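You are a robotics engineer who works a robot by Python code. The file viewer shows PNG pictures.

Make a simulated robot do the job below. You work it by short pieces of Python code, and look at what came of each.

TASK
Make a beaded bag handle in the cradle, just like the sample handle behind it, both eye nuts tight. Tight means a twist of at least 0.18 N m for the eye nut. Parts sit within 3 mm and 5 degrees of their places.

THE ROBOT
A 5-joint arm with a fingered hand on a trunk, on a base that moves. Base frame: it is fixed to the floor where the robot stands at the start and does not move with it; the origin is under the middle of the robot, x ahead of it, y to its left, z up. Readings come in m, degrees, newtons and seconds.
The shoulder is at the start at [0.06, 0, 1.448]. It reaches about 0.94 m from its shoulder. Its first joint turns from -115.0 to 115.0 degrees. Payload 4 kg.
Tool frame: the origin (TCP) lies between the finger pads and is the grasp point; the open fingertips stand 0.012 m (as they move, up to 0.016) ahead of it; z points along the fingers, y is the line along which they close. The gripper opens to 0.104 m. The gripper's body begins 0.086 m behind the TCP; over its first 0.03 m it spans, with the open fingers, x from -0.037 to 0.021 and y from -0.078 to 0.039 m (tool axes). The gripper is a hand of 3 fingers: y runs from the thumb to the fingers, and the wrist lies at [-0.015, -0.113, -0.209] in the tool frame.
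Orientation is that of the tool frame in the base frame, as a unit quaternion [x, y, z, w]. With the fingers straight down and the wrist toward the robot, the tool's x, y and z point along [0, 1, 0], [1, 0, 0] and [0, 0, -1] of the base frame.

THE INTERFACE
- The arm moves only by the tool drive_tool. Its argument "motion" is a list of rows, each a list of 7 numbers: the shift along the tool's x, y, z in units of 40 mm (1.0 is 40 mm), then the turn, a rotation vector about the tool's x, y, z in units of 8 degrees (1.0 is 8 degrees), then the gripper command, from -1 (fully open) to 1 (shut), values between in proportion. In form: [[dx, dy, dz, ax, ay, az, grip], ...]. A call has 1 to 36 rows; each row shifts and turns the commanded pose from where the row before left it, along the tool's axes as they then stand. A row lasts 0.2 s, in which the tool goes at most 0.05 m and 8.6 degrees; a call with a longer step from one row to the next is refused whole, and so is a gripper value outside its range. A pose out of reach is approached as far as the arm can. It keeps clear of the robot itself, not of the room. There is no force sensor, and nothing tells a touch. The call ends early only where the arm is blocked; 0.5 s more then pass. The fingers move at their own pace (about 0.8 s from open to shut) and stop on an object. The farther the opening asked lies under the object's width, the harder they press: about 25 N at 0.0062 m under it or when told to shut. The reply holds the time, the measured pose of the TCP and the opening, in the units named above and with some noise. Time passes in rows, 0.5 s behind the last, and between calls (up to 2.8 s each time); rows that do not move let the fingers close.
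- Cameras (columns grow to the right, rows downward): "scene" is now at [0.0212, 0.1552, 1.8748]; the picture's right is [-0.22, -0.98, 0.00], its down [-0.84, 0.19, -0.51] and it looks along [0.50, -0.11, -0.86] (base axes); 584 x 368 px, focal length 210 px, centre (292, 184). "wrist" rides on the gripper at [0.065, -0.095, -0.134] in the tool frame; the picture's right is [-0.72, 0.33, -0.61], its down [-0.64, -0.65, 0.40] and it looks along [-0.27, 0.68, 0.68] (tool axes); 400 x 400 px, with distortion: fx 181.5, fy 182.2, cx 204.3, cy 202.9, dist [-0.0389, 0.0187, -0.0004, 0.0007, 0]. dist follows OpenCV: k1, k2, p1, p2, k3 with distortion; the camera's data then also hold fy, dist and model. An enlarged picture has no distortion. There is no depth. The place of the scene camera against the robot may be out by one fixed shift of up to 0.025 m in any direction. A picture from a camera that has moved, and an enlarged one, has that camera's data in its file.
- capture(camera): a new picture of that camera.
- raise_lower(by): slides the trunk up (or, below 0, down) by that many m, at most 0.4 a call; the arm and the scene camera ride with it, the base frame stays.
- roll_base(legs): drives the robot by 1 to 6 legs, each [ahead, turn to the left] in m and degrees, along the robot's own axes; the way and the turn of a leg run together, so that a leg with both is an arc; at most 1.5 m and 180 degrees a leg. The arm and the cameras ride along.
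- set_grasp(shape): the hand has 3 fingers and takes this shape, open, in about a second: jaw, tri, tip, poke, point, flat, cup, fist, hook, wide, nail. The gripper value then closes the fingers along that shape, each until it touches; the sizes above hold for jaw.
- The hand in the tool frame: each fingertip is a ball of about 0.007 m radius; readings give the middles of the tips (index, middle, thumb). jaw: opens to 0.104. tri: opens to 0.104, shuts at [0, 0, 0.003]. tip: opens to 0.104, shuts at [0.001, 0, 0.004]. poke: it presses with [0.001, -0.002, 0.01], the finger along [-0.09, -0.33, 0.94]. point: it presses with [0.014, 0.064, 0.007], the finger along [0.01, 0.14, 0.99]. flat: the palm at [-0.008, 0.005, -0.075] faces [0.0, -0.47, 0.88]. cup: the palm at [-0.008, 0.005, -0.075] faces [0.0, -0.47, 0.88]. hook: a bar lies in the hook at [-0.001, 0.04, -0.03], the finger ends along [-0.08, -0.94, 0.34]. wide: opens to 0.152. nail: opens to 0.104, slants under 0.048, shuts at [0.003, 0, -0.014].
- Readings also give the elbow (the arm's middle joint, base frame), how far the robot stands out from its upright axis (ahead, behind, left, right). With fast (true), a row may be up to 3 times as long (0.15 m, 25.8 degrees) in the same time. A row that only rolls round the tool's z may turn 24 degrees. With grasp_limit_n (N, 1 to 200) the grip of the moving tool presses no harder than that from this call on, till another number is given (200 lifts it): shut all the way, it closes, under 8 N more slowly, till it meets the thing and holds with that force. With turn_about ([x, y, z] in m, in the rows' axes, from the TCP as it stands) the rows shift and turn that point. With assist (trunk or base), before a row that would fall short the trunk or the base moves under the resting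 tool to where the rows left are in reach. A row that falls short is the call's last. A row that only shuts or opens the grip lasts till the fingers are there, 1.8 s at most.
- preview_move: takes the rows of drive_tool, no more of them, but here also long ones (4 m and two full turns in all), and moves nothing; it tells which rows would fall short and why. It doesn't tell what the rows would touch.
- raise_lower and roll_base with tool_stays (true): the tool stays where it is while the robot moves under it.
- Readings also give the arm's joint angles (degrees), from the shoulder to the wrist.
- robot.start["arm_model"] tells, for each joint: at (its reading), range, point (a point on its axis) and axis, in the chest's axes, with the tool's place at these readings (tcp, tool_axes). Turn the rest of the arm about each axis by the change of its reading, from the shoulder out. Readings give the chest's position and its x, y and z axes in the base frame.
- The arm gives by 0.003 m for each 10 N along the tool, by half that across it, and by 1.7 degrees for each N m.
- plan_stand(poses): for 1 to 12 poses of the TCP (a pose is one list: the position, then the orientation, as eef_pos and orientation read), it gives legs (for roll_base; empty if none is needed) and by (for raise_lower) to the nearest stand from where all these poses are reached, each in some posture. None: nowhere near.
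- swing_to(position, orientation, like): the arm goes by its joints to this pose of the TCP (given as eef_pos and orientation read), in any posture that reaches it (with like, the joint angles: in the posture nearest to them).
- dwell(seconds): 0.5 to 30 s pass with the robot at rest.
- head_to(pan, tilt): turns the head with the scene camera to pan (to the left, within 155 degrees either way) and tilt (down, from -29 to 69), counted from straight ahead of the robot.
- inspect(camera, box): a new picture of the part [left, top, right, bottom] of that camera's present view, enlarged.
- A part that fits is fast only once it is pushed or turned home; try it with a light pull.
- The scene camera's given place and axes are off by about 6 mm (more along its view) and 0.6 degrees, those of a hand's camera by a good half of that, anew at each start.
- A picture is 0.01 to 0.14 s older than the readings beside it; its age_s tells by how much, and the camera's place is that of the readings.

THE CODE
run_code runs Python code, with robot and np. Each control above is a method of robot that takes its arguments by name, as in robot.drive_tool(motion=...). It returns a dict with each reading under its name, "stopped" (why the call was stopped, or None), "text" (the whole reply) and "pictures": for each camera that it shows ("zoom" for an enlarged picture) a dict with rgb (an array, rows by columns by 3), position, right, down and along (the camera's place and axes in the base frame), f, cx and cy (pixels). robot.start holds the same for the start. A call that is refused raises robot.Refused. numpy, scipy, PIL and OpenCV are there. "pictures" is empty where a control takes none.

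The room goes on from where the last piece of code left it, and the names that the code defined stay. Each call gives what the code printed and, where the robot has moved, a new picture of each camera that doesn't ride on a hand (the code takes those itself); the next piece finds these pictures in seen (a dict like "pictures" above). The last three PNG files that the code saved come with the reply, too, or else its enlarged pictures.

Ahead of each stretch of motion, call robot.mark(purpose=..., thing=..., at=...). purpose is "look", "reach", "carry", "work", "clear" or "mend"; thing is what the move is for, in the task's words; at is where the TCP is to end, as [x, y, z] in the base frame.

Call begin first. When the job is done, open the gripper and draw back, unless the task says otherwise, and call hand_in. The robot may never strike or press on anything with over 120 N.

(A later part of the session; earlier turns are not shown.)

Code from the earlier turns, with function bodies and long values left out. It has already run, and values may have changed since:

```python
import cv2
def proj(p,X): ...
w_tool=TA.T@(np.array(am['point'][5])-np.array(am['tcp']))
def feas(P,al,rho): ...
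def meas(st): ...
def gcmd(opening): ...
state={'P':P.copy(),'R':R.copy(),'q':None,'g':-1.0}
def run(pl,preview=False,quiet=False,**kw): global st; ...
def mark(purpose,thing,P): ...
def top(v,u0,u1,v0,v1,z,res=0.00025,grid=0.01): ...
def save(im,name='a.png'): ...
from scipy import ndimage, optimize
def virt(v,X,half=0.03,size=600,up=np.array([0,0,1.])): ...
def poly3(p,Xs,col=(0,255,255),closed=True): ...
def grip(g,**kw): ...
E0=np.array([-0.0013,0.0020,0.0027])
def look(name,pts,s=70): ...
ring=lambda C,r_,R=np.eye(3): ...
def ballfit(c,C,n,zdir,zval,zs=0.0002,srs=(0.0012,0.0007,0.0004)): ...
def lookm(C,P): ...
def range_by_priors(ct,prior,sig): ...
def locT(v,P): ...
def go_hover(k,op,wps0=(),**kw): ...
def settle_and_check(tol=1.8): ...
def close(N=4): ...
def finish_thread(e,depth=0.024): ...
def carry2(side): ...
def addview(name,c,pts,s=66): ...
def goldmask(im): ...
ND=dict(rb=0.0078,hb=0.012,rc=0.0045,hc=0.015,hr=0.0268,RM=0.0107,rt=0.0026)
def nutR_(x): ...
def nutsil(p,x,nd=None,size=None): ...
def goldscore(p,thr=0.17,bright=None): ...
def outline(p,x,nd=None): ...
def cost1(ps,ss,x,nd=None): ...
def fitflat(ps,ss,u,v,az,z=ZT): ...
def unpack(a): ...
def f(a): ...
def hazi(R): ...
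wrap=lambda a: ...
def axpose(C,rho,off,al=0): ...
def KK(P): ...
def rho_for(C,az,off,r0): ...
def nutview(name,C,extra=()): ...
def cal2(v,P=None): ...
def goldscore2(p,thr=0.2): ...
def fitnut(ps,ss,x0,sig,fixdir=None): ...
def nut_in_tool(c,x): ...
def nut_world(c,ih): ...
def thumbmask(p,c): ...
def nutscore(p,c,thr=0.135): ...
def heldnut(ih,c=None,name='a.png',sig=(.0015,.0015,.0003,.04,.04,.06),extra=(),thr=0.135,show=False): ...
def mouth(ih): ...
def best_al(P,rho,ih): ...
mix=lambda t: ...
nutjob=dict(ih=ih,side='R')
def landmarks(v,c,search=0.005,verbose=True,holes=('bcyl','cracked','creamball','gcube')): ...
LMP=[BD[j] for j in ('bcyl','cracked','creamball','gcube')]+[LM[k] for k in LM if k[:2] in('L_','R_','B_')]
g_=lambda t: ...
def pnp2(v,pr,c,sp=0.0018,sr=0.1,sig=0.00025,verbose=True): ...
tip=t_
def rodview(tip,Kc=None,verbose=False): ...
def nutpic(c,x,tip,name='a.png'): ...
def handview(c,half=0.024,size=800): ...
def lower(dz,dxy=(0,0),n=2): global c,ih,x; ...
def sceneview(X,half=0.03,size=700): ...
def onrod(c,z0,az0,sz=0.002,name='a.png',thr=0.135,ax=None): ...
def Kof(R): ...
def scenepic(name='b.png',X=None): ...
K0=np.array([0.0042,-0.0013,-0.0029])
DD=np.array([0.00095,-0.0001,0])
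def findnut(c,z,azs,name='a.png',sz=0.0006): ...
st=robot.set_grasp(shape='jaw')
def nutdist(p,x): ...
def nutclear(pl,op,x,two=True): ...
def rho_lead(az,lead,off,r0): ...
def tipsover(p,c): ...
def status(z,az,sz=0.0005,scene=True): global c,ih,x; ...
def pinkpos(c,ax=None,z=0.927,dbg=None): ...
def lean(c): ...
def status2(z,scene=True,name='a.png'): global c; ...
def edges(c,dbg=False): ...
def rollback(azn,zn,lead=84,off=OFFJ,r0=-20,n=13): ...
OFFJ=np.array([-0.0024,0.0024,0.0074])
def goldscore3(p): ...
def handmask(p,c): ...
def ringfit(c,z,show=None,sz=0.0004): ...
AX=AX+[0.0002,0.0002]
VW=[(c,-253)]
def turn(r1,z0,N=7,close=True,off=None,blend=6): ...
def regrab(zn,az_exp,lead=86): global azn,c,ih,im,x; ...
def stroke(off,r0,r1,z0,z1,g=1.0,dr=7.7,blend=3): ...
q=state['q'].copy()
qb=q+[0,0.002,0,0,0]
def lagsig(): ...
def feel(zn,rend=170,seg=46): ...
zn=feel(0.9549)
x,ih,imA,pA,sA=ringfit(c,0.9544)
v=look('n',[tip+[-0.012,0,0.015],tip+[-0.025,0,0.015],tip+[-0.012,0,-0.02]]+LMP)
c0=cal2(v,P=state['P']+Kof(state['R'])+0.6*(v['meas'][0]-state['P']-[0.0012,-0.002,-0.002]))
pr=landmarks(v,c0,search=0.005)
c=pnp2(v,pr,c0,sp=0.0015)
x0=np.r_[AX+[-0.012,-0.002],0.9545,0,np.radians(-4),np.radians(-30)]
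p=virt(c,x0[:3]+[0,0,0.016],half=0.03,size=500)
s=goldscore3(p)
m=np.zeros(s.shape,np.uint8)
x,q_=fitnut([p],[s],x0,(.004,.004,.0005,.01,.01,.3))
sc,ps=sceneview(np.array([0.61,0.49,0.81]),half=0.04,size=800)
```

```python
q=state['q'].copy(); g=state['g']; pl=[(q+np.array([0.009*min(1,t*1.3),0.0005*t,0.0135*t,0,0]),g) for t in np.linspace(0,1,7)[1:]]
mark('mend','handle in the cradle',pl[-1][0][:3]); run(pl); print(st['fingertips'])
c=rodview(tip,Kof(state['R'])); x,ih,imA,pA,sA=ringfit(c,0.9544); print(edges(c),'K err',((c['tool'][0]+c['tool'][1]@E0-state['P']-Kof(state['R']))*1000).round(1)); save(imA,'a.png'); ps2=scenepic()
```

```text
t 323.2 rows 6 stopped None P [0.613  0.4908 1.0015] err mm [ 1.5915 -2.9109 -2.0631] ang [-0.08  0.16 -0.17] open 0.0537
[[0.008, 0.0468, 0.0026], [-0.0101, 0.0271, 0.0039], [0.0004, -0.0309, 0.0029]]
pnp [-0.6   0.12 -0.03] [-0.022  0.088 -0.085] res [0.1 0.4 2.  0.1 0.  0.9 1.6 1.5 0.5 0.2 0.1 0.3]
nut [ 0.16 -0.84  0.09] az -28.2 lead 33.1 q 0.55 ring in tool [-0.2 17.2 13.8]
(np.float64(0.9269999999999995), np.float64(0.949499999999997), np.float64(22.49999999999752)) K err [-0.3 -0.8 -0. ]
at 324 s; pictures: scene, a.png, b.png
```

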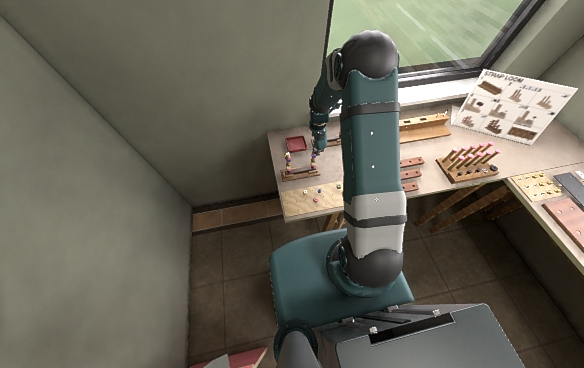

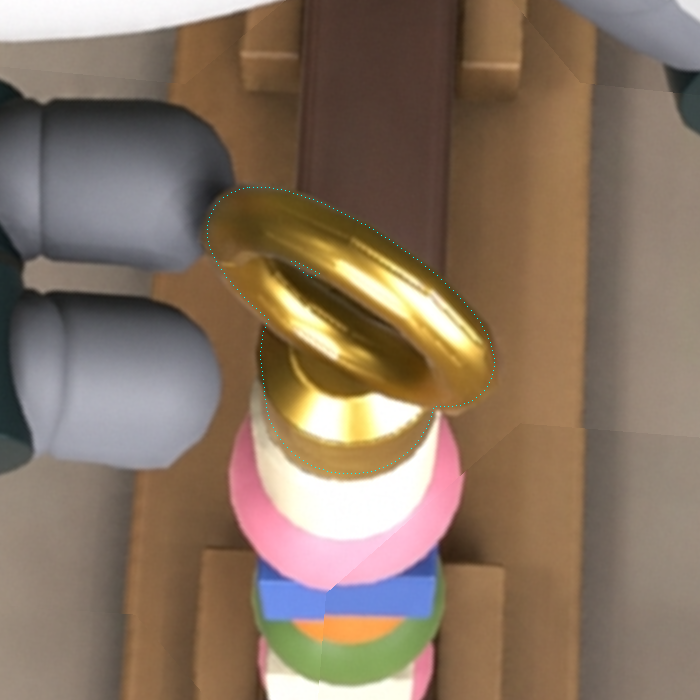

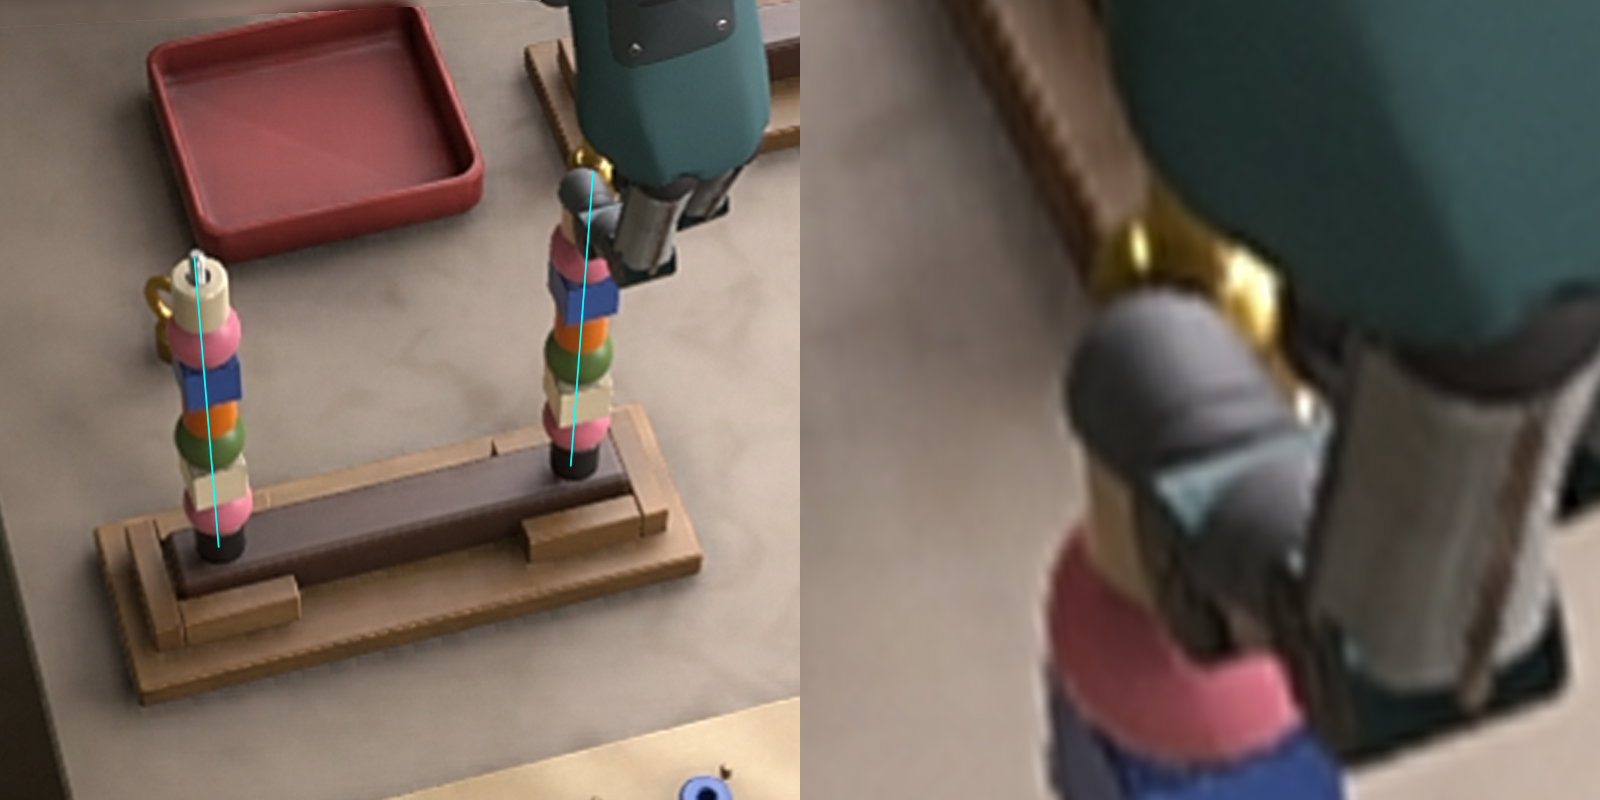

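```python
azn=-28.2; zn=0.9542; K0[1]-=0.0004
r1=rho_lead(azn,88,OFFJ,-63); q=state['q'].copy(); g=gcmd(0.05)
qs=axpose(np.r_[AX,zn+ND['hr']+0.010]-K0,q[4],OFFJ+DD,0); pl=[(0.5*(q+qs),g),(qs,g)]; n=int(np.ceil(abs(r1-q[4])/14))
for i in range(1,n+1):
    t=i/n; s=t*t*(3-2*t)*0.5+0.5*t; pl.append((axpose(np.r_[AX,zn+ND['hr']+0.010*(1-t)]-K0,q[4]+(r1-q[4])*s,OFFJ+DD,0),g if i<n-1 else gcmd(0.034)))
print(r1,nutclear(pl,0.05,np.r_[AX,zn,0,0,np.radians(azn)]))
mark('reach','right eye nut',pl[-1][0][:3]); run(pl,fast=True)
c=rodview(tip,Kof(state['R'])); x,ih,im,pB,sB=ringfit(c,zn); print(edges(c),st['fingertips'],'K err',((c['tool'][0]+c['tool'][1]@E0-state['P']-Kof(state['R']))*1000).round(1))
sc,ps=sceneview(np.r_[tip[:2],0.955],half=0.02,size=600); sc2,ps2=sceneview(np.array([0.782,0.403,0.955]),half=0.02,size=600)
save(np.hstack([cv2.resize(im,(600,600)),ps['rgb'],ps2['rgb']]),'a.png')
```

```text
-62.8865081759348 [4.1, 8.3, 9.1, 10.3, 12.0, 12.8, 12.8, 12.8, 12.5, 10.5, 9.4, 9.6, 9.7, 9.9, 11.1, 12.8, 12.8, 12.8, 12.8]
t 328.1 rows 19 stopped None P [0.6076 0.4943 0.9885] err mm [ 1.8661 -1.6731 -1.1573] ang [ 0.04  0.08 -0.1 ] open 0.0329
pnp [ 0.18 -0.22 -0.46] [-0.027  0.018 -0.161] res [0.2 0.3 1.3 0.  0.2 0.2 0.9 0.5 0.3 0.4 0.1 1.  0.2 0.2 0.1 0.6]
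nut [ 0.37 -0.89  0.05] az -32.0 lead 91.7 q 0.59 ring in tool [-2.2  2.4  7.4]
(np.float64(0.9347999999999986), np.float64(0.9557999999999963), np.float64(20.999999999997687)) [[0.0061, 0.0227, 0.0045], [-0.0105, 0.0239, 0.0039], [-0.001, -0.0239, 0.0027]] K err [ 0.6 -1.  -0.1]
at 328 s; pictures: scene, a.png
```

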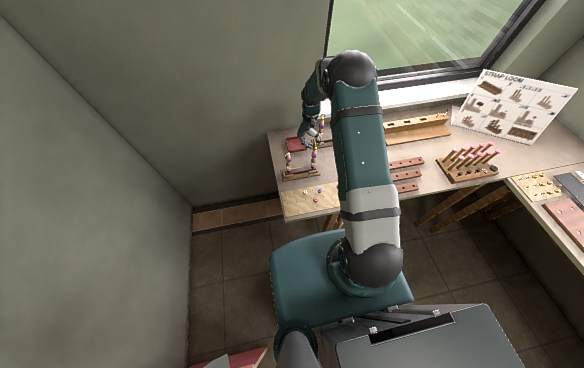

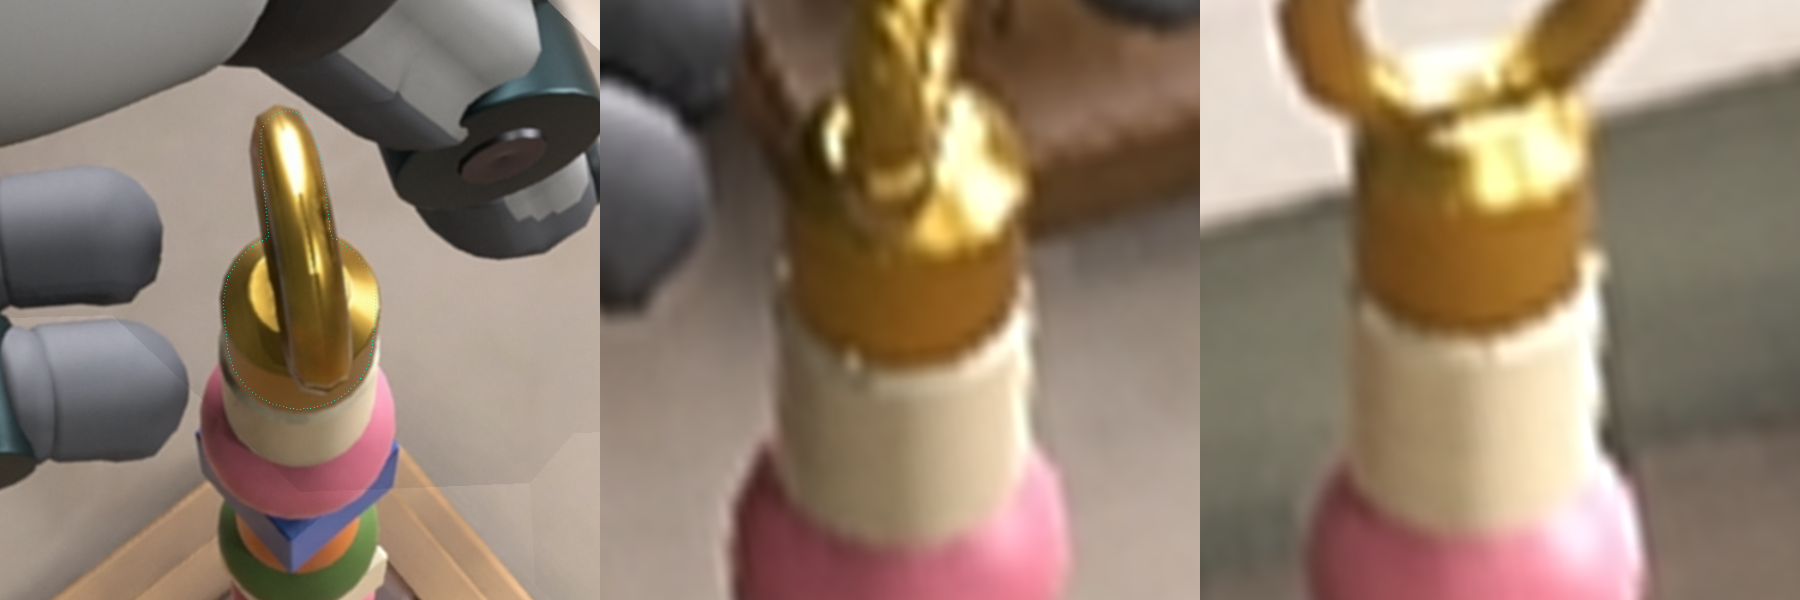

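```python
K0[1]-=0.0006; ref_az=np.degrees(x[5]); cref=c
q=state['q'].copy(); qb=q.copy(); qb[:3]+=state['R']@np.array([0.0012,0,0])
mark('work','right eye nut',qb[:3]); run([(qb,gcmd(0.022)),(qb,1.0)],grasp_limit_n=12,quiet=True); print(st['fingertips'],st['opening'])
def gripview(c,z=0.9542,size=800):
    p2=virt(c,np.r_[AX,z+0.016],half=0.026,size=size); return p2
c1=rodview(tip,Kof(state['R'])); i1=gripview(c1)
zn=turn(state['q'][4]+25,zn,N=12,close=False,off=np.array([-0.0030,0.0012,0.0084]),blend=4); print(st['fingertips'],st['opening'])
c=rodview(tip,Kof(state['R'])); i2=gripview(c)
for p_,c_ in ((i1,c1),(i2,c)):
    poly3(p_,ring(np.r_[AX,0.9542],0.00765)); print('hand az',round(hazi(c_['tool'][1]),2))
print('cmd az',hazi(state['R']))
save(np.hstack([i1['rgb'],i2['rgb']]),'a.png'); sc,ps=sceneview(np.r_[tip[:2],0.965],half=0.03,size=600); save(ps['rgb'],'b.png')
```

```text
[[0.0059, 0.0063, 0.0033], [-0.011, 0.0094, 0.0036], [0.0014, -0.0133, 0.0026]] 0.0089
pnp [ 0.09  0.31 -0.27] [ 0.025  0.015 -0.048] res [0.2 0.3 1.3 0.1 0.2 0.1 1.  0.2 1.1 0.2 0.1 1.  0.2 0.2 0.1 0.9]
t 330.8 rows 4 stopped None P [0.6096 0.4958 0.9875] err mm [ 1.3    -1.1376 -2.1782] ang [ 0.03 -0.14 -0.15] open 0.0069
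[[0.0062, 0.0048, 0.003], [-0.0111, 0.0093, 0.0044], [0.001, -0.0138, 0.0031]] 0.0069
pnp [0.03 0.08 0.01] [ 0.013  0.034 -0.033] res [0.1 0.3 1.5 0.1 0.3 0.2 1.  0.2 0.7 0.2 0.6 2.4 1.  1.2 0.2 0.1]
hand az 59.82
hand az 33.27
cmd az 33.331028476888854
at 331 s; pictures: scene, a.png, b.png
```

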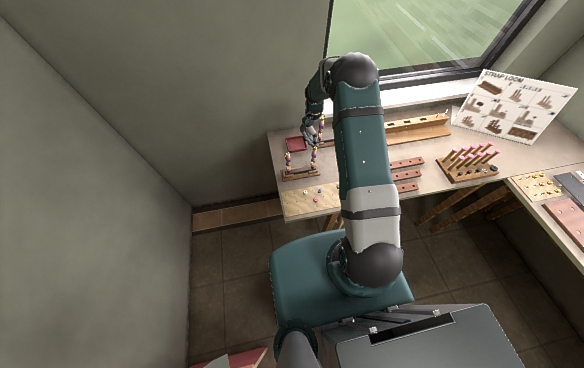

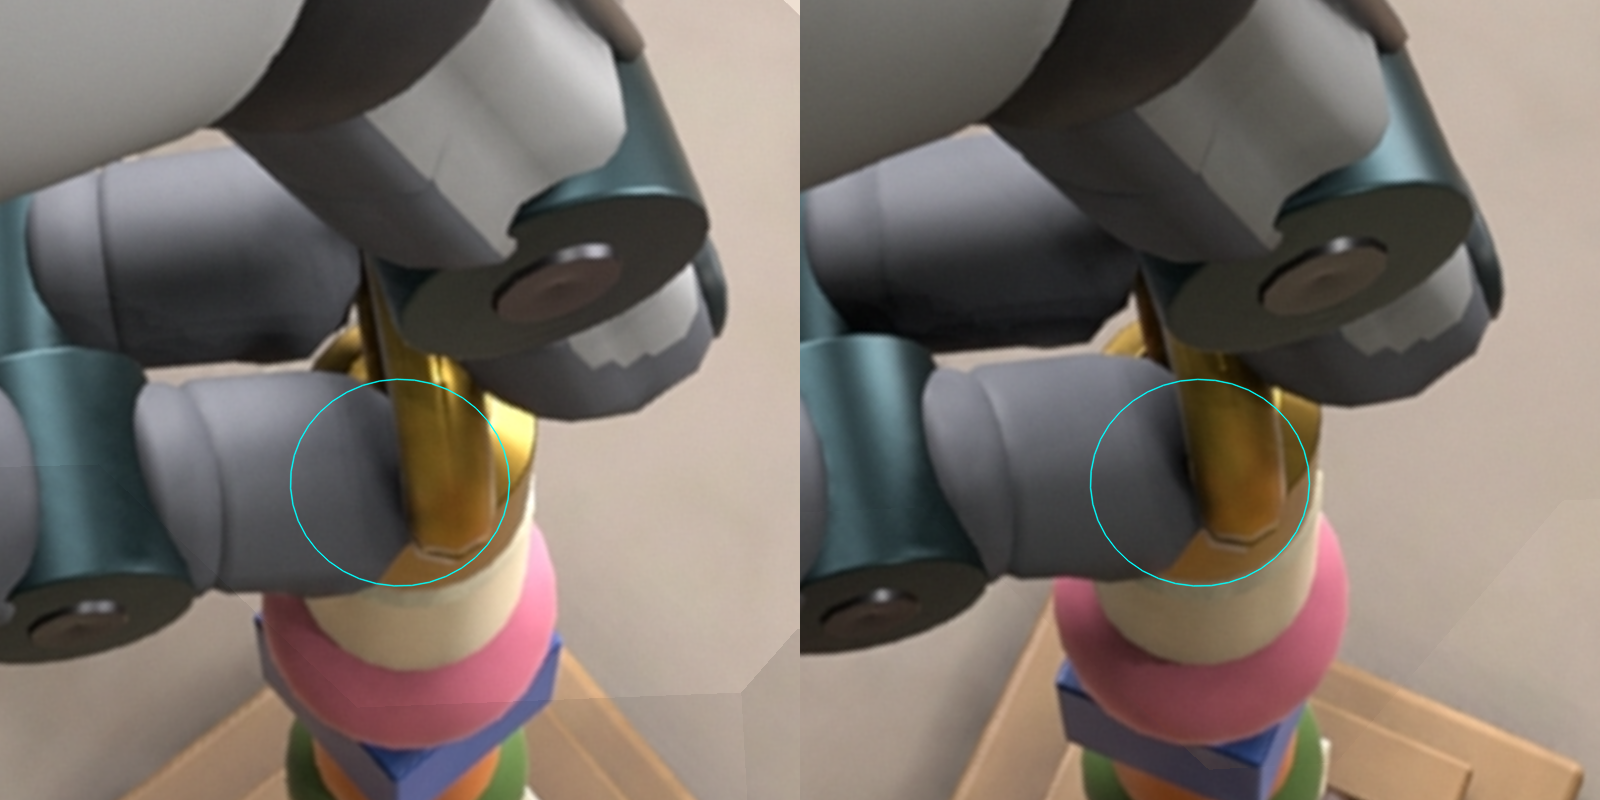

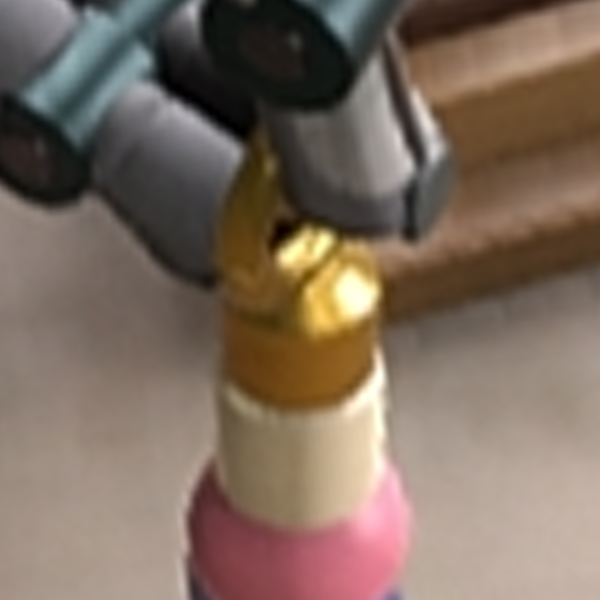

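```python
def gripfit(c,tips,z,lead0=85,show=None):
    x0=np.r_[AX,z,0,0,np.radians(hazi(c['tool'][1])-lead0)]; p=virt(c,x0[:3]+[0,0,0.016],half=0.026,size=360); f=p['rgb'].astype(np.float32)
    tot=f.sum(2)+10; s_=(f[...,1]-f[...,2])/tot; w_=(f[...,0]-f[...,2])/tot
    gold=((s_>0.13)&(w_>0.2))|((f[...,0]>235)&(f[...,1]>200)&(f[...,0]-f[...,2]>45))
    grey=(w_<0.035)&(f[...,0]-f[...,1]<22)|(tot<110)&(w_<0.15)
    sc=np.where(gold,1.0,np.where(grey,-0.03,-1.0)).astype(np.float32)
    hi=(f.min(2)>225); sc[hi]=0
    wood=gold&(s_<0.16)&(np.abs(f[...,1]/(f[...,0]+1)-0.74)<0.06); sc[wood]=0.15
    res=[]
    for dl in (-25,0):
        x1=x0.copy(); x1[5]-=np.radians(dl); x,q_=fitnut([p],[sc],x1,(.002,.002,.0002,.004,.004,.4)); res.append((cost1([p],[sc],x),x))
    x=min(res,key=lambda r:r[0])[1]; ih=nut_in_tool(c,x); lead=(hazi(c['tool'][1])-np.degrees(x[5]))%180
    print('ring az',round(np.degrees(x[5]),1),'lead',round(lead,1),'lean',((x[:2]-AX)*1000).round(1),'ring in tool',(ih['c']*1000).round(1))
    p2=virt(c,x[:3]+[0,0,0.016],half=0.026,size=600); return x,ih,lead,outline(p2,x)
a_=gripfit(c1,None,0.9542); b_=gripfit(c,None,0.9542); save(np.hstack([a_[3],b_[3]]),'a.png')
```

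```text
ring az -37.1 lead 96.9 lean [0.6 1.8] ring in tool [-2.1  4.2  6.2]
ring az -66.0 lead 99.3 lean [1.  0.2] ring in tool [-2.4  2.   7.7]
at 331 s; pictures: a.png
```

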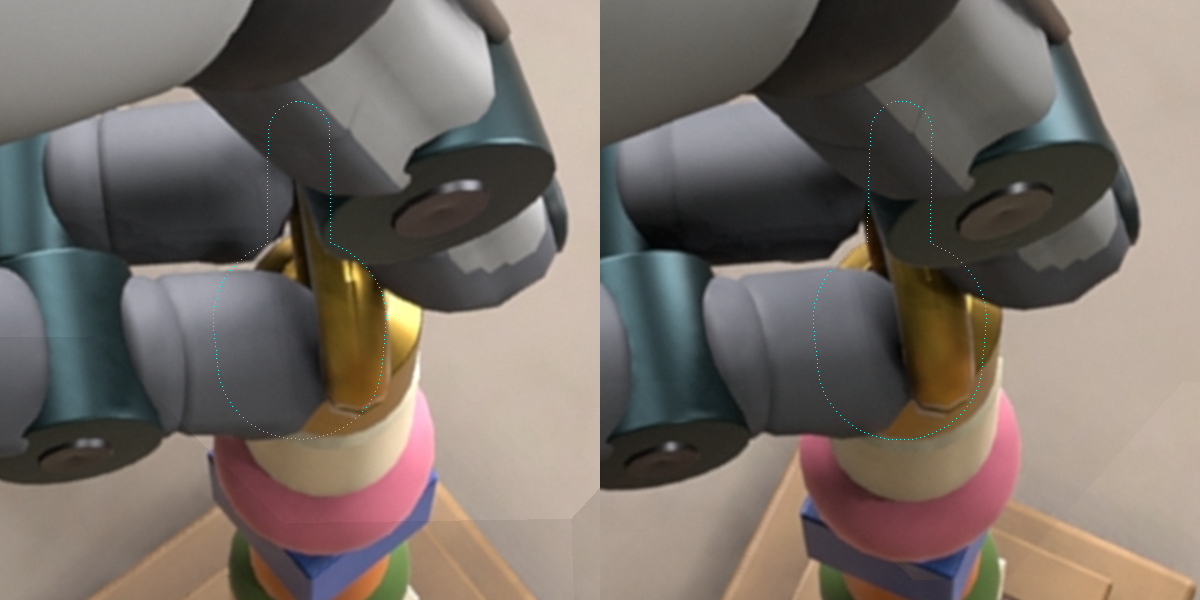

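```python
GV=[]
def gv(c):
    P_,R_=c['tool']; p=virt(c,P_+R_@(np.array([-0.002,0.004,0.011])+E0),half=0.022,size=600,up=-R_[:,2]*0.799-R_[:,1]*0.602)
    for x_ in range(0,600,100): p['rgb'][:8,x_]=255
    return p['rgb']
GV=[gv(c1),gv(c)]
def step(d,N=12,off=np.array([-0.0030,0.0012,0.0084])):
    global zn,c
    zn=turn(state['q'][4]+d,zn,N=N,close=False,off=off,blend=4); c=rodview(tip,Kof(state['R']))
    print('rho',round(state['q'][4],1),'hand az',round(hazi(c['tool'][1]),2),'cmd',round(hazi(state['R']),2),st['fingertips'],st['opening'],'lean',(lean(c)*1000).round(1))
    GV.append(gv(c)); save(np.hstack(GV[-3:]),'a.png')
step(30)
```

```text
t 332.1 rows 4 stopped None P [0.6107 0.4916 0.9892] err mm [ 1.0781 -3.4439 -0.4115] ang [ 0.07 -0.38 -0.03] open 0.0067
pnp [-0.02  0.89 -0.02] [ 0.075  0.009 -0.06 ] res [0.1 0.1 1.5 0.1 0.3 0.2 2.5 0.9 1.8 1.8 0.4]
rho -7.9 hand az 1.06 cmd 1.02 [[0.0062, 0.0048, 0.003], [-0.0118, 0.0094, 0.004], [0.001, -0.0138, 0.0031]] 0.0067 lean [0.3 3.3]
at 332 s; pictures: scene, a.png
```

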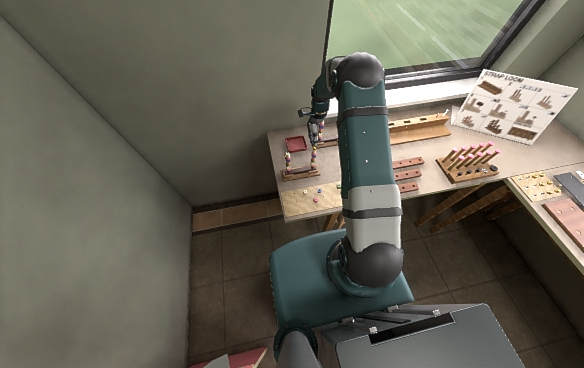

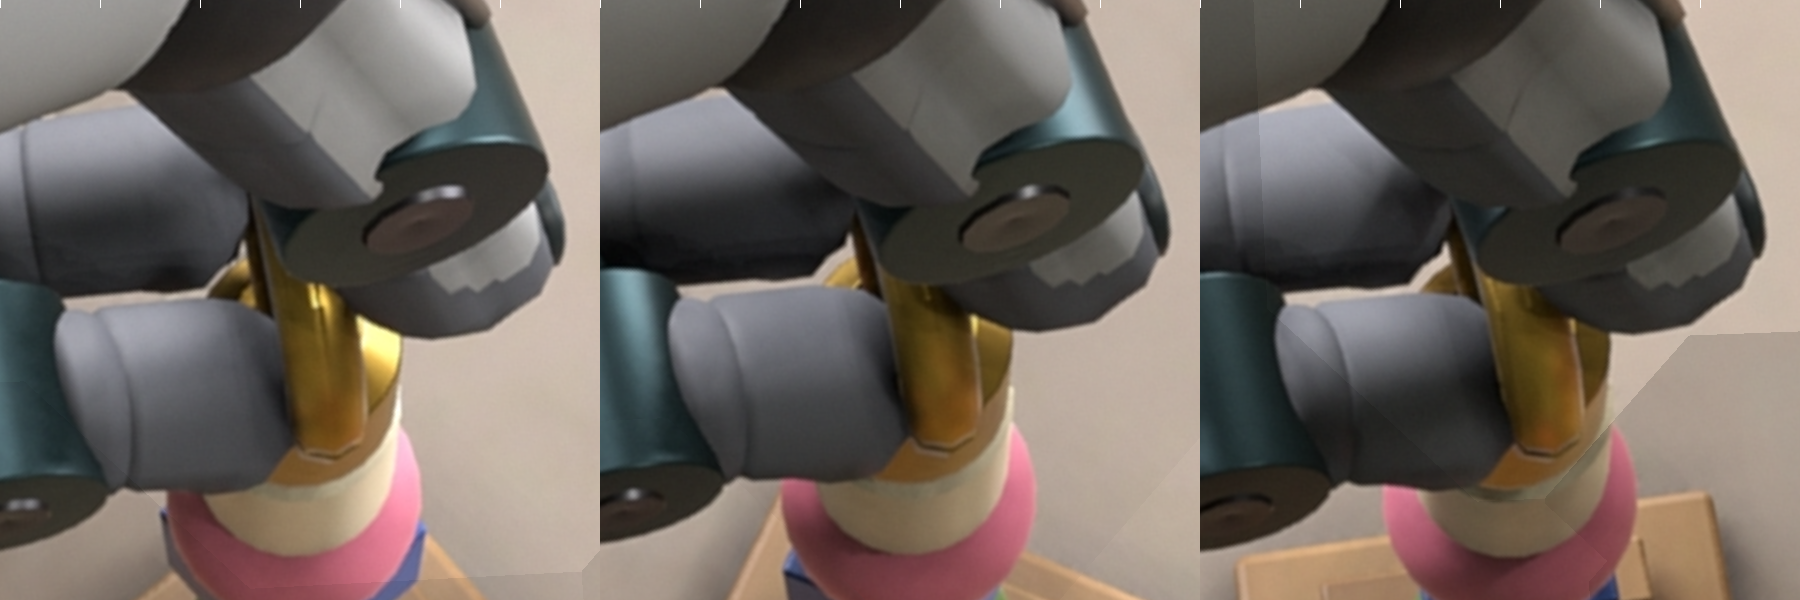

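```python
def ringend(im):
    """column of the ring's near end in the hand-fixed view"""
    f=im.astype(np.float32); s=(f[...,1]-f[...,2])/(f.sum(2)+10); m=(s>0.15)|((f[...,0]>235)&(f[...,1]>200)&(f[...,0]-f[...,2]>45)); m=ndimage.binary_opening(m,iterations=2); out=[]
    for r_ in (340,370,400):
        row=np.where(m[r_-3:r_+4,200:520].mean(0)>0.6)[0]; out.append(200+row[0] if len(row) else 0)
    return np.array(out)
print([ringend(i) for i in GV])
def creep_on(rend=170,d=30,tol=14,**kw):
    ref=ringend(GV[-1])
    while state['q'][4]<rend-3:
        r0=state['q'][4]; n=np.ceil((rend-r0)/(d+1)); step((rend-r0)/n,**kw); e=ringend(GV[-1]); print('ring edge',e)
        if np.abs(e-ref).max()>tol: print('shifted'); break
creep_on()
```

```text
[array([284, 288, 292]), array([297, 301, 306]), array([295, 301, 306])]
t 333.5 rows 4 stopped None P [0.6118 0.4892 0.9892] err mm [ 1.6999 -3.374  -0.3456] ang [-0.01 -0.01 -0.12] open 0.007
pnp [-0.13  0.34 -0.06] [0.025 0.004 0.015] res [0.1 0.1 1.5 0.4 0.8 2.4 1.2]
rho 21.8 hand az -30.65 cmd -30.69 [[0.0062, 0.0048, 0.003], [-0.0118, 0.0094, 0.004], [0.001, -0.013, 0.0029]] 0.007 lean [1.7 2.4]
ring edge [288 292 290]
shifted
at 333 s; pictures: scene, a.png
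```

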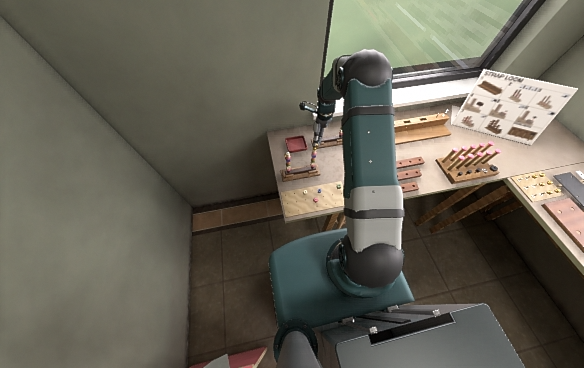

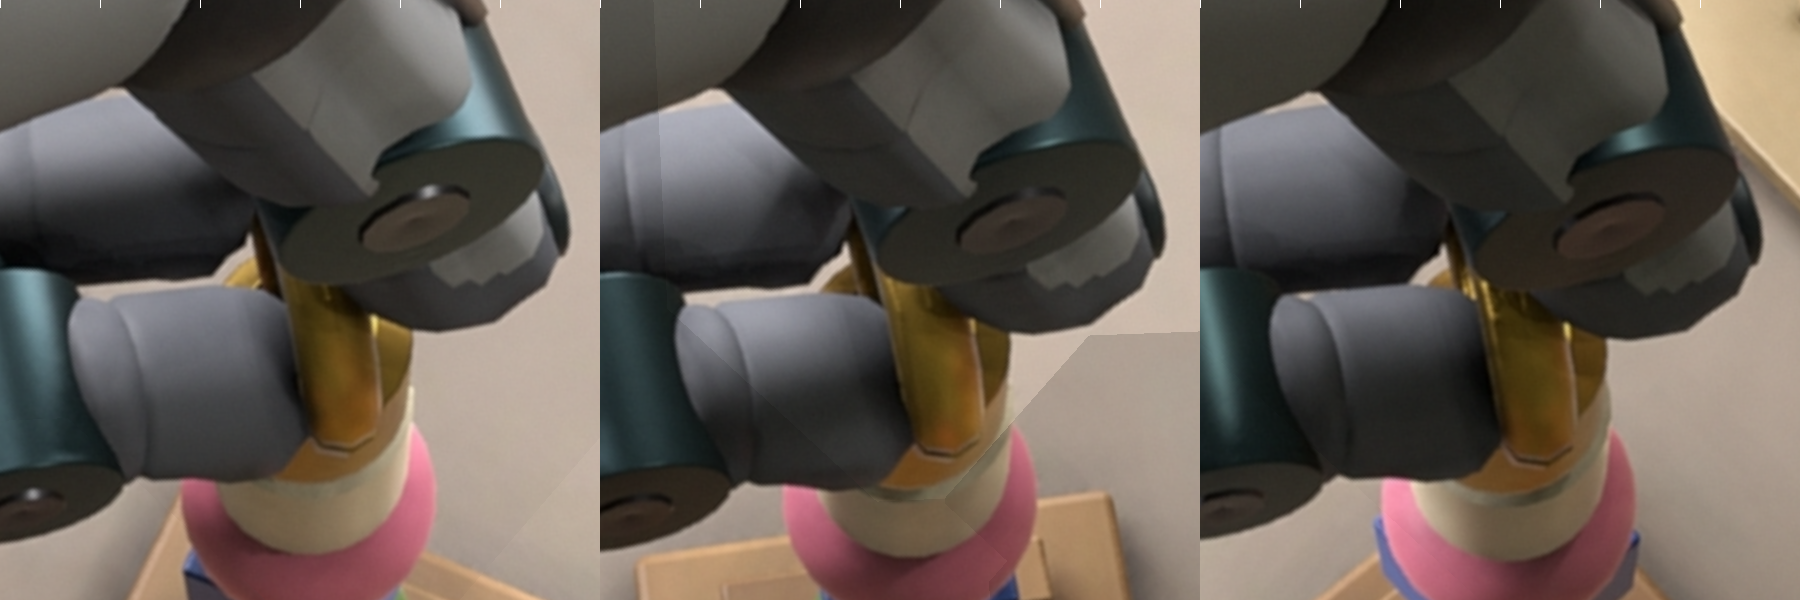

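```python
def creep_on(rend=170,d=30,tol=12,ref=np.array([295,301,305]),**kw):
    while state['q'][4]<rend-3:
        r0=state['q'][4]; n=np.ceil((rend-r0)/(d+1)); step((rend-r0)/n,**kw); e=ringend(GV[-1]); print('ring edge',e)
        if (e-ref).max()>tol or np.abs(e-ref).max()>35: print('shifted'); break
creep_on()
```

```text
t 334.8 rows 4 stopped None P [0.6106 0.4873 0.988 ] err mm [ 1.3708 -3.316  -1.4797] ang [ 0.02 -0.07  0.03] open 0.0074
pnp [-0.45  0.17 -0.13] [ 0.014 -0.003 -0.035] res [0.1 1.4 0.2 1.  0.6 1.3 2.4]
rho 51.4 hand az -61.45 cmd -61.63 [[0.0062, 0.0048, 0.003], [-0.0118, 0.0094, 0.004], [0.0, -0.0126, 0.003]] 0.0074 lean [ 2.8 -0.7]
ring edge [286 291 296]
t 336.2 rows 4 stopped None P [0.6088 0.4866 0.9898] err mm [ 1.422  -3.3581  0.3861] ang [-0.04 -0.05  0.06] open 0.0056
pnp [-0.32  0.66 -0.21] [ 0.04   0.027 -0.029] res [1.3 0.2 0.6 1.3 0.2 0.2]
rho 81.1 hand az -91.28 cmd -91.4 [[0.0059, 0.005, 0.0032], [-0.0105, 0.01, 0.0053], [0.0011, -0.013, 0.0027]] 0.0056 lean [4.3 0.2]
ring edge [287 293 300]
t 337.6 rows 4 stopped None P [0.6072 0.4877 0.9893] err mm [ 2.0901 -1.9382 -0.048 ] ang [0.14 0.32 0.11] open 0.0065
pnp [-0.16 -0.08 -0.19] [-0.036  0.021  0.008] res [0.1 0.3 0.9 1.  0.2 1.3 0.3 0.3]
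rho 110.7 hand az -120.17 cmd -120.09 [[0.0055, 0.0051, 0.0031], [-0.0107, 0.0097, 0.0029], [-0.0005, -0.0129, 0.0028]] 0.0065 lean [ 4.3 -2.5]
ring edge [287 296 304]
t 339.0 rows 4 stopped None P [0.6048 0.4871 0.9889] err mm [ 1.7361 -3.3182 -0.3821] ang [0.04 0.38 0.02] open 0.0064
pnp [-0.39  0.43 -0.22] [-0.027  0.046 -0.076] res [1.7 0.3 0.1 0.2 1.  0.9 0.1 1.4 0.3 0.3]
rho 140.4 hand az -148.04 cmd -147.89 [[0.0055, 0.0051, 0.0031], [-0.0107, 0.0097, 0.0029], [-0.0005, -0.0129, 0.0028]] 0.0064 lean [ 3.2 -3.1]
ring edge [287 297 307]
t 340.2 rows 4 stopped None P [0.6033 0.49   0.9884] err mm [ 1.4358 -1.9311 -0.8162] ang [ 0.07  0.37 -0.  ] open 0.0068
pnp [-0.1   0.75  0.51] [ 0.057  0.058 -0.018] res [0.2 0.3 0.3 0.1 0.  2.1 0.1 0.3 0.2]
rho 170.0 hand az -175.24 cmd -175.26 [[0.0055, 0.0051, 0.0031], [-0.0107, 0.0097, 0.0029], [0.0002, -0.0129, 0.0022]] 0.0068 lean [ 1.5 -2.4]
ring edge [288 298 307]
at 340 s; pictures: scene, a.png
```

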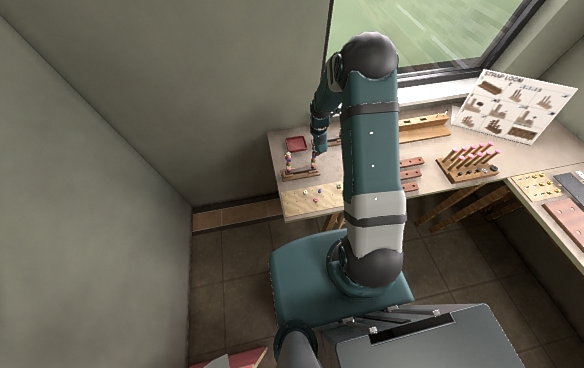

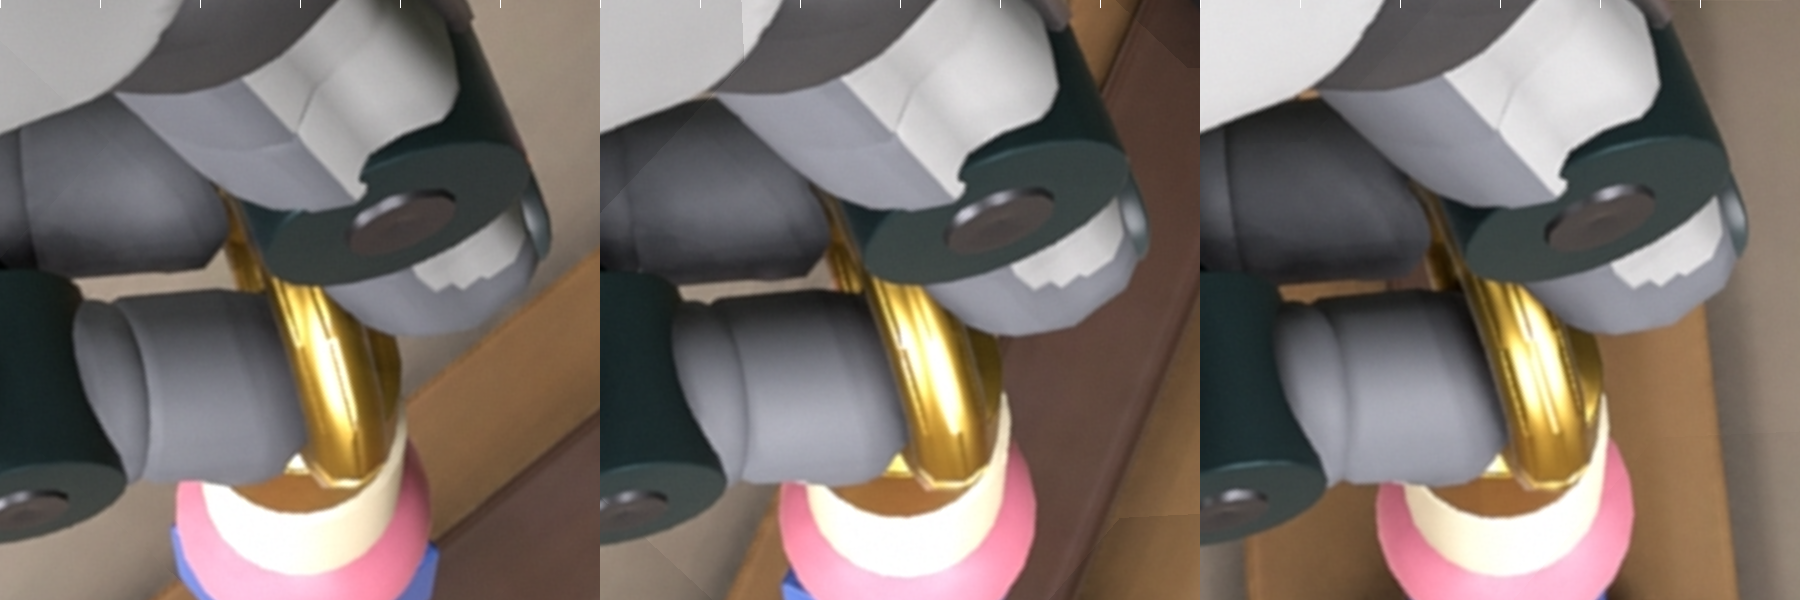

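```python
def release(op=0.046):
    q=state['q'].copy(); mark('clear',('right' if nutjob['side']=='R' else 'left')+' eye nut',q[:3]+[0,0,0.003]); run([(q+[0,0,0.001,0,0],gcmd(op)),(q+[0,0,0.003,0,0],gcmd(op))],quiet=True)
OFFJ=np.array([-0.0034,0.0022,0.0075])
def regrab(zn,az_exp,lead=88,rel=True):
    global c,x,ih,azn,im
    if rel: release()
    c=rodview(tip,Kof(state['R'])); x,ih,imA,pA,sA=ringfit(c,zn); eA=edges(c); azn=np.degrees(x[5]); cA=c
    if abs((azn-az_exp+90)%180-90)>14 or np.linalg.norm(x[:2]-AX)>0.002: save(imA,'a.png'); print('ring not where expected'); return False
    r1=rho_lead(azn,lead,OFFJ,state['q'][4]-185); q=state['q'].copy(); pl=[]; e0=q-axpose(np.r_[AX,zn+ND['hr']]-K0,q[4],OFFJ+DD,0); n=int(np.ceil(abs(r1-q[4])/14))
    for i in range(1,n+1):
        t=i/n; s=t*t*(3-2*t)*0.5+0.5*t; qq=axpose(np.r_[AX,zn+ND['hr']]-K0,q[4]+(r1-q[4])*s,OFFJ+DD,0); qq[:3]+=e0[:3]*max(0,1-t*1.5); pl.append((qq,gcmd(0.046) if i<n-1 else gcmd(0.026)))
    mark('reach',('right' if nutjob['side']=='R' else 'left')+' eye nut',pl[-1][0][:3]); run(pl,fast=True)
    c=rodview(tip,Kof(state['R'])); x,ih,im,pB,sB=ringfit(c,zn); eB=edges(c); print('edges',round(eA[2],1),round(eB[2],1),'mean',round((eA[2]+eB[2])/2,2),'nut edge z',round((eA[1]+eB[1])/2,4),'cream edge z',round((eA[0]+eB[0])/2,4))
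    VW.append((cA,c)); sc,ps=sceneview(np.r_[tip[:2],0.955],half=0.02,size=600)
    save(np.hstack([cv2.resize(imA,(600,600)),cv2.resize(im,(600,600)),ps['rgb']]),'a.png'); return True
zn=0.9538; regrab(zn,-77)
```

```text
pnp [-0.    0.87  0.2 ] [ 0.032  0.065 -0.026] res [0.1 0.3 3.3 0.2 0.1 0.3 0.6 0.5 0.2 0.4 0.3]
nut [-0.52 -0.59 -0.42] az -74.4 lead 79.2 q 0.56 ring in tool [-1.5  4.3 10.4]
t 345.4 rows 14 stopped None P [0.6094 0.494  0.9867] err mm [ 1.5609 -2.67   -2.5168] ang [-0.    0.44  0.22] open 0.0275
pnp [-0.27  0.09 -0.24] [ 0.022  0.034 -0.043] res [0.1 0.2 1.5 0.1 0.3 0.1 1.  1.6 0.2 0.6 1.9 1.7 0.2]
nut [ 0.03 -1.65 -0.31] az -76.6 lead 90.6 q 0.54 ring in tool [-4.4  1.9  7.4]
edges 19.1 21.2 mean 20.15 nut edge z 0.9541 cream edge z 0.934
at 345 s; pictures: scene, a.png
```

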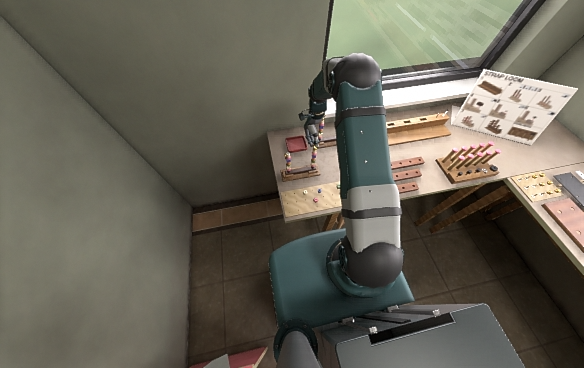

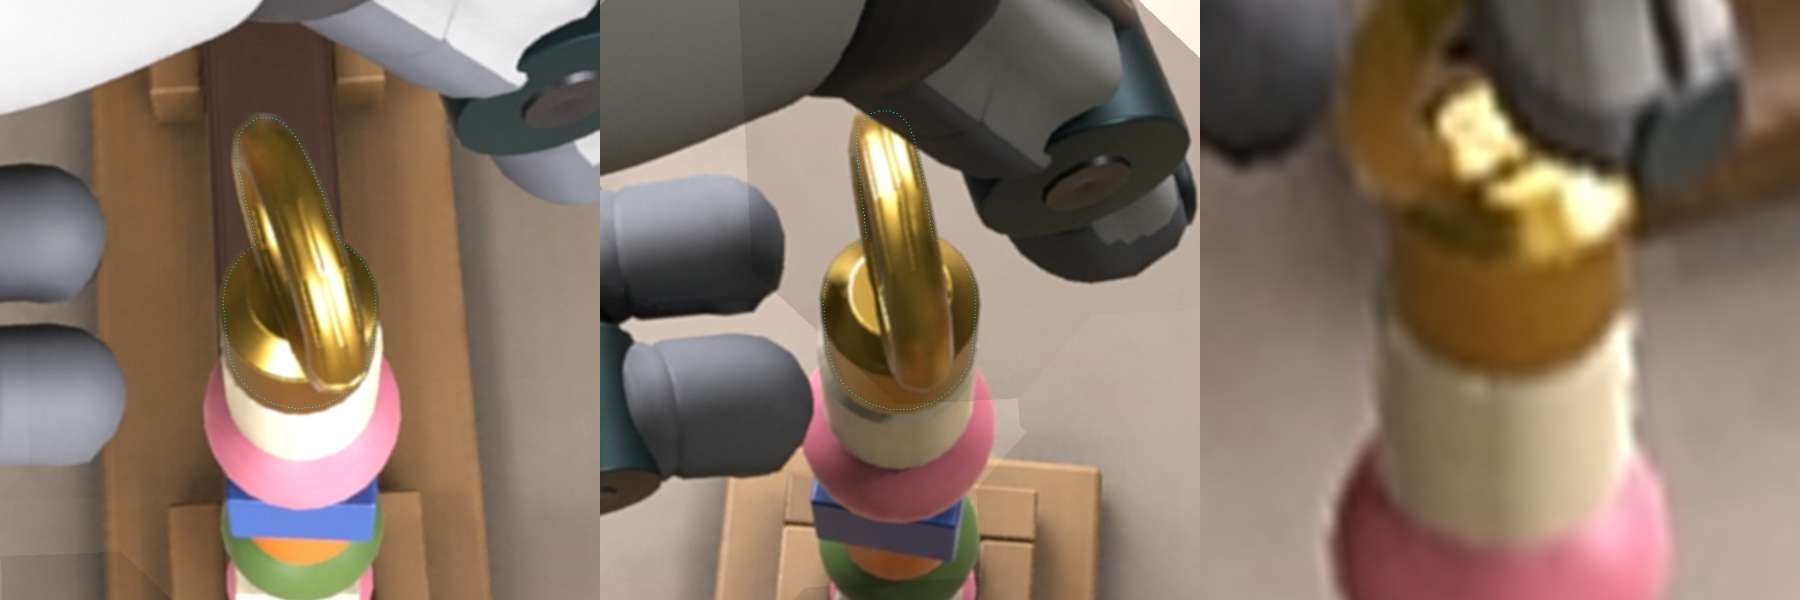

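```python
cA,cB=VW[-1]; cA0,cB0=VW[-2]
def topz(c,z,ax=None,half=0.018,res=0.00008):
    ax=AX if ax is None else ax; t=top(c,ax[0]-half,ax[0]+half,ax[1]-half,ax[1]+half,z,res); return t['rgb'] if isinstance(t,dict) else t
save(np.vstack([np.hstack([topz(c_,0.9165) for c_ in (cA0,cB0,cA,cB)]),np.hstack([topz(c_,0.8625) for c_ in (cA0,cB0,cA,cB)])]),'a.png')
```

```text
at 345 s; pictures: a.png
```

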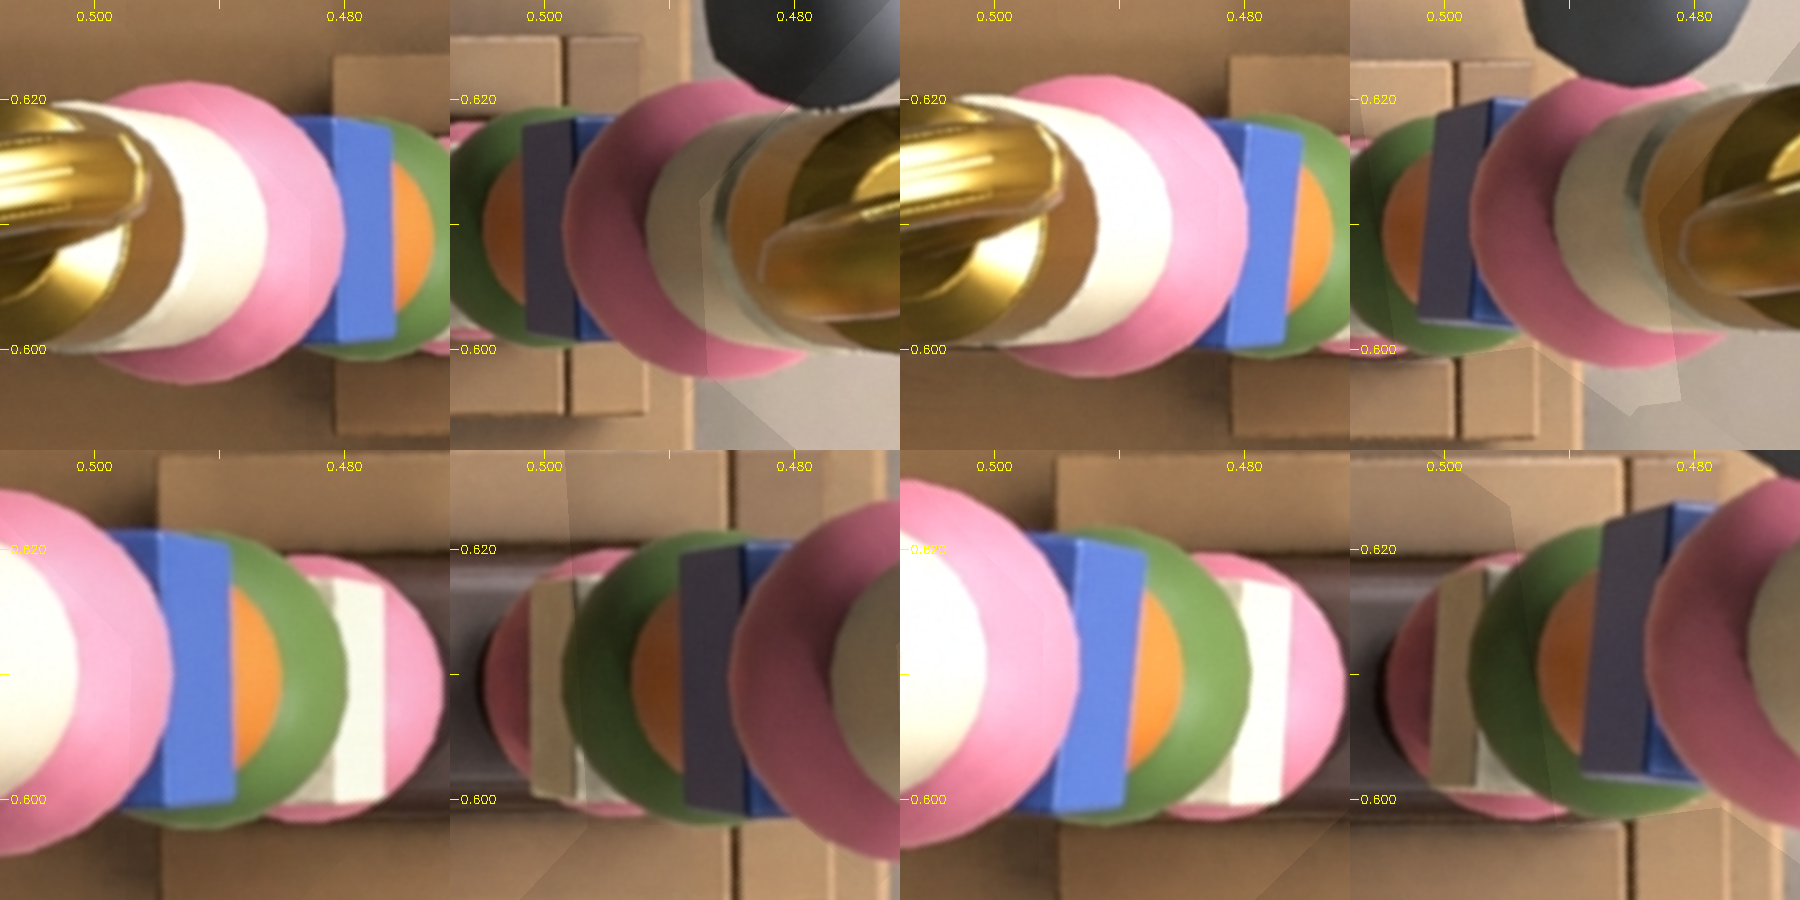

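```python
K0[1]+=0.0003
q=state['q'].copy(); mark('work','right eye nut',q[:3]); run([(q,1.0)],grasp_limit_n=12,quiet=True); print(st['fingertips'],st['opening'])
c=rodview(tip,Kof(state['R'])); GV.append(gv(c)); print(ringend(GV[-1]))
OFFS=np.array([-0.0036,0.0010,0.0085])
step(22,off=OFFS); print(ringend(GV[-1]))
def cubespic(c,name='b.png'): save(np.hstack([topz(c,0.9165),topz(c,0.8625)]),name)
cubespic(c)
```

```text
[[0.0043, 0.0063, 0.0031], [-0.011, 0.0104, 0.0036], [0.0006, -0.0131, 0.0015]] 0.008
pnp [-0.06  0.04 -0.3 ] [ 0.029  0.012 -0.03 ] res [0.1 0.2 1.5 0.1 0.3 0.1 1.  2.1 0.3 2.6 1.9 1.5 0.2]
[282 285 294]
t 348.0 rows 3 stopped None P [0.6118 0.4912 0.9866] err mm [ 1.8866 -3.3971 -2.6252] ang [ 0.    0.16 -0.22] open 0.0072
pnp [-0.4   0.04 -0.23] [ 0.023  0.005 -0.006] res [0.  0.1 1.5 0.1 0.1 2.4 1.9 2.1]
rho 2.5 hand az -10.12 cmd -10.11 [[0.0059, 0.0048, 0.0031], [-0.0118, 0.0101, 0.0034], [0.0004, -0.014, 0.003]] 0.0072 lean [0.8 0.7]
[294 299 312]
at 348 s; pictures: scene, a.png, b.png
```

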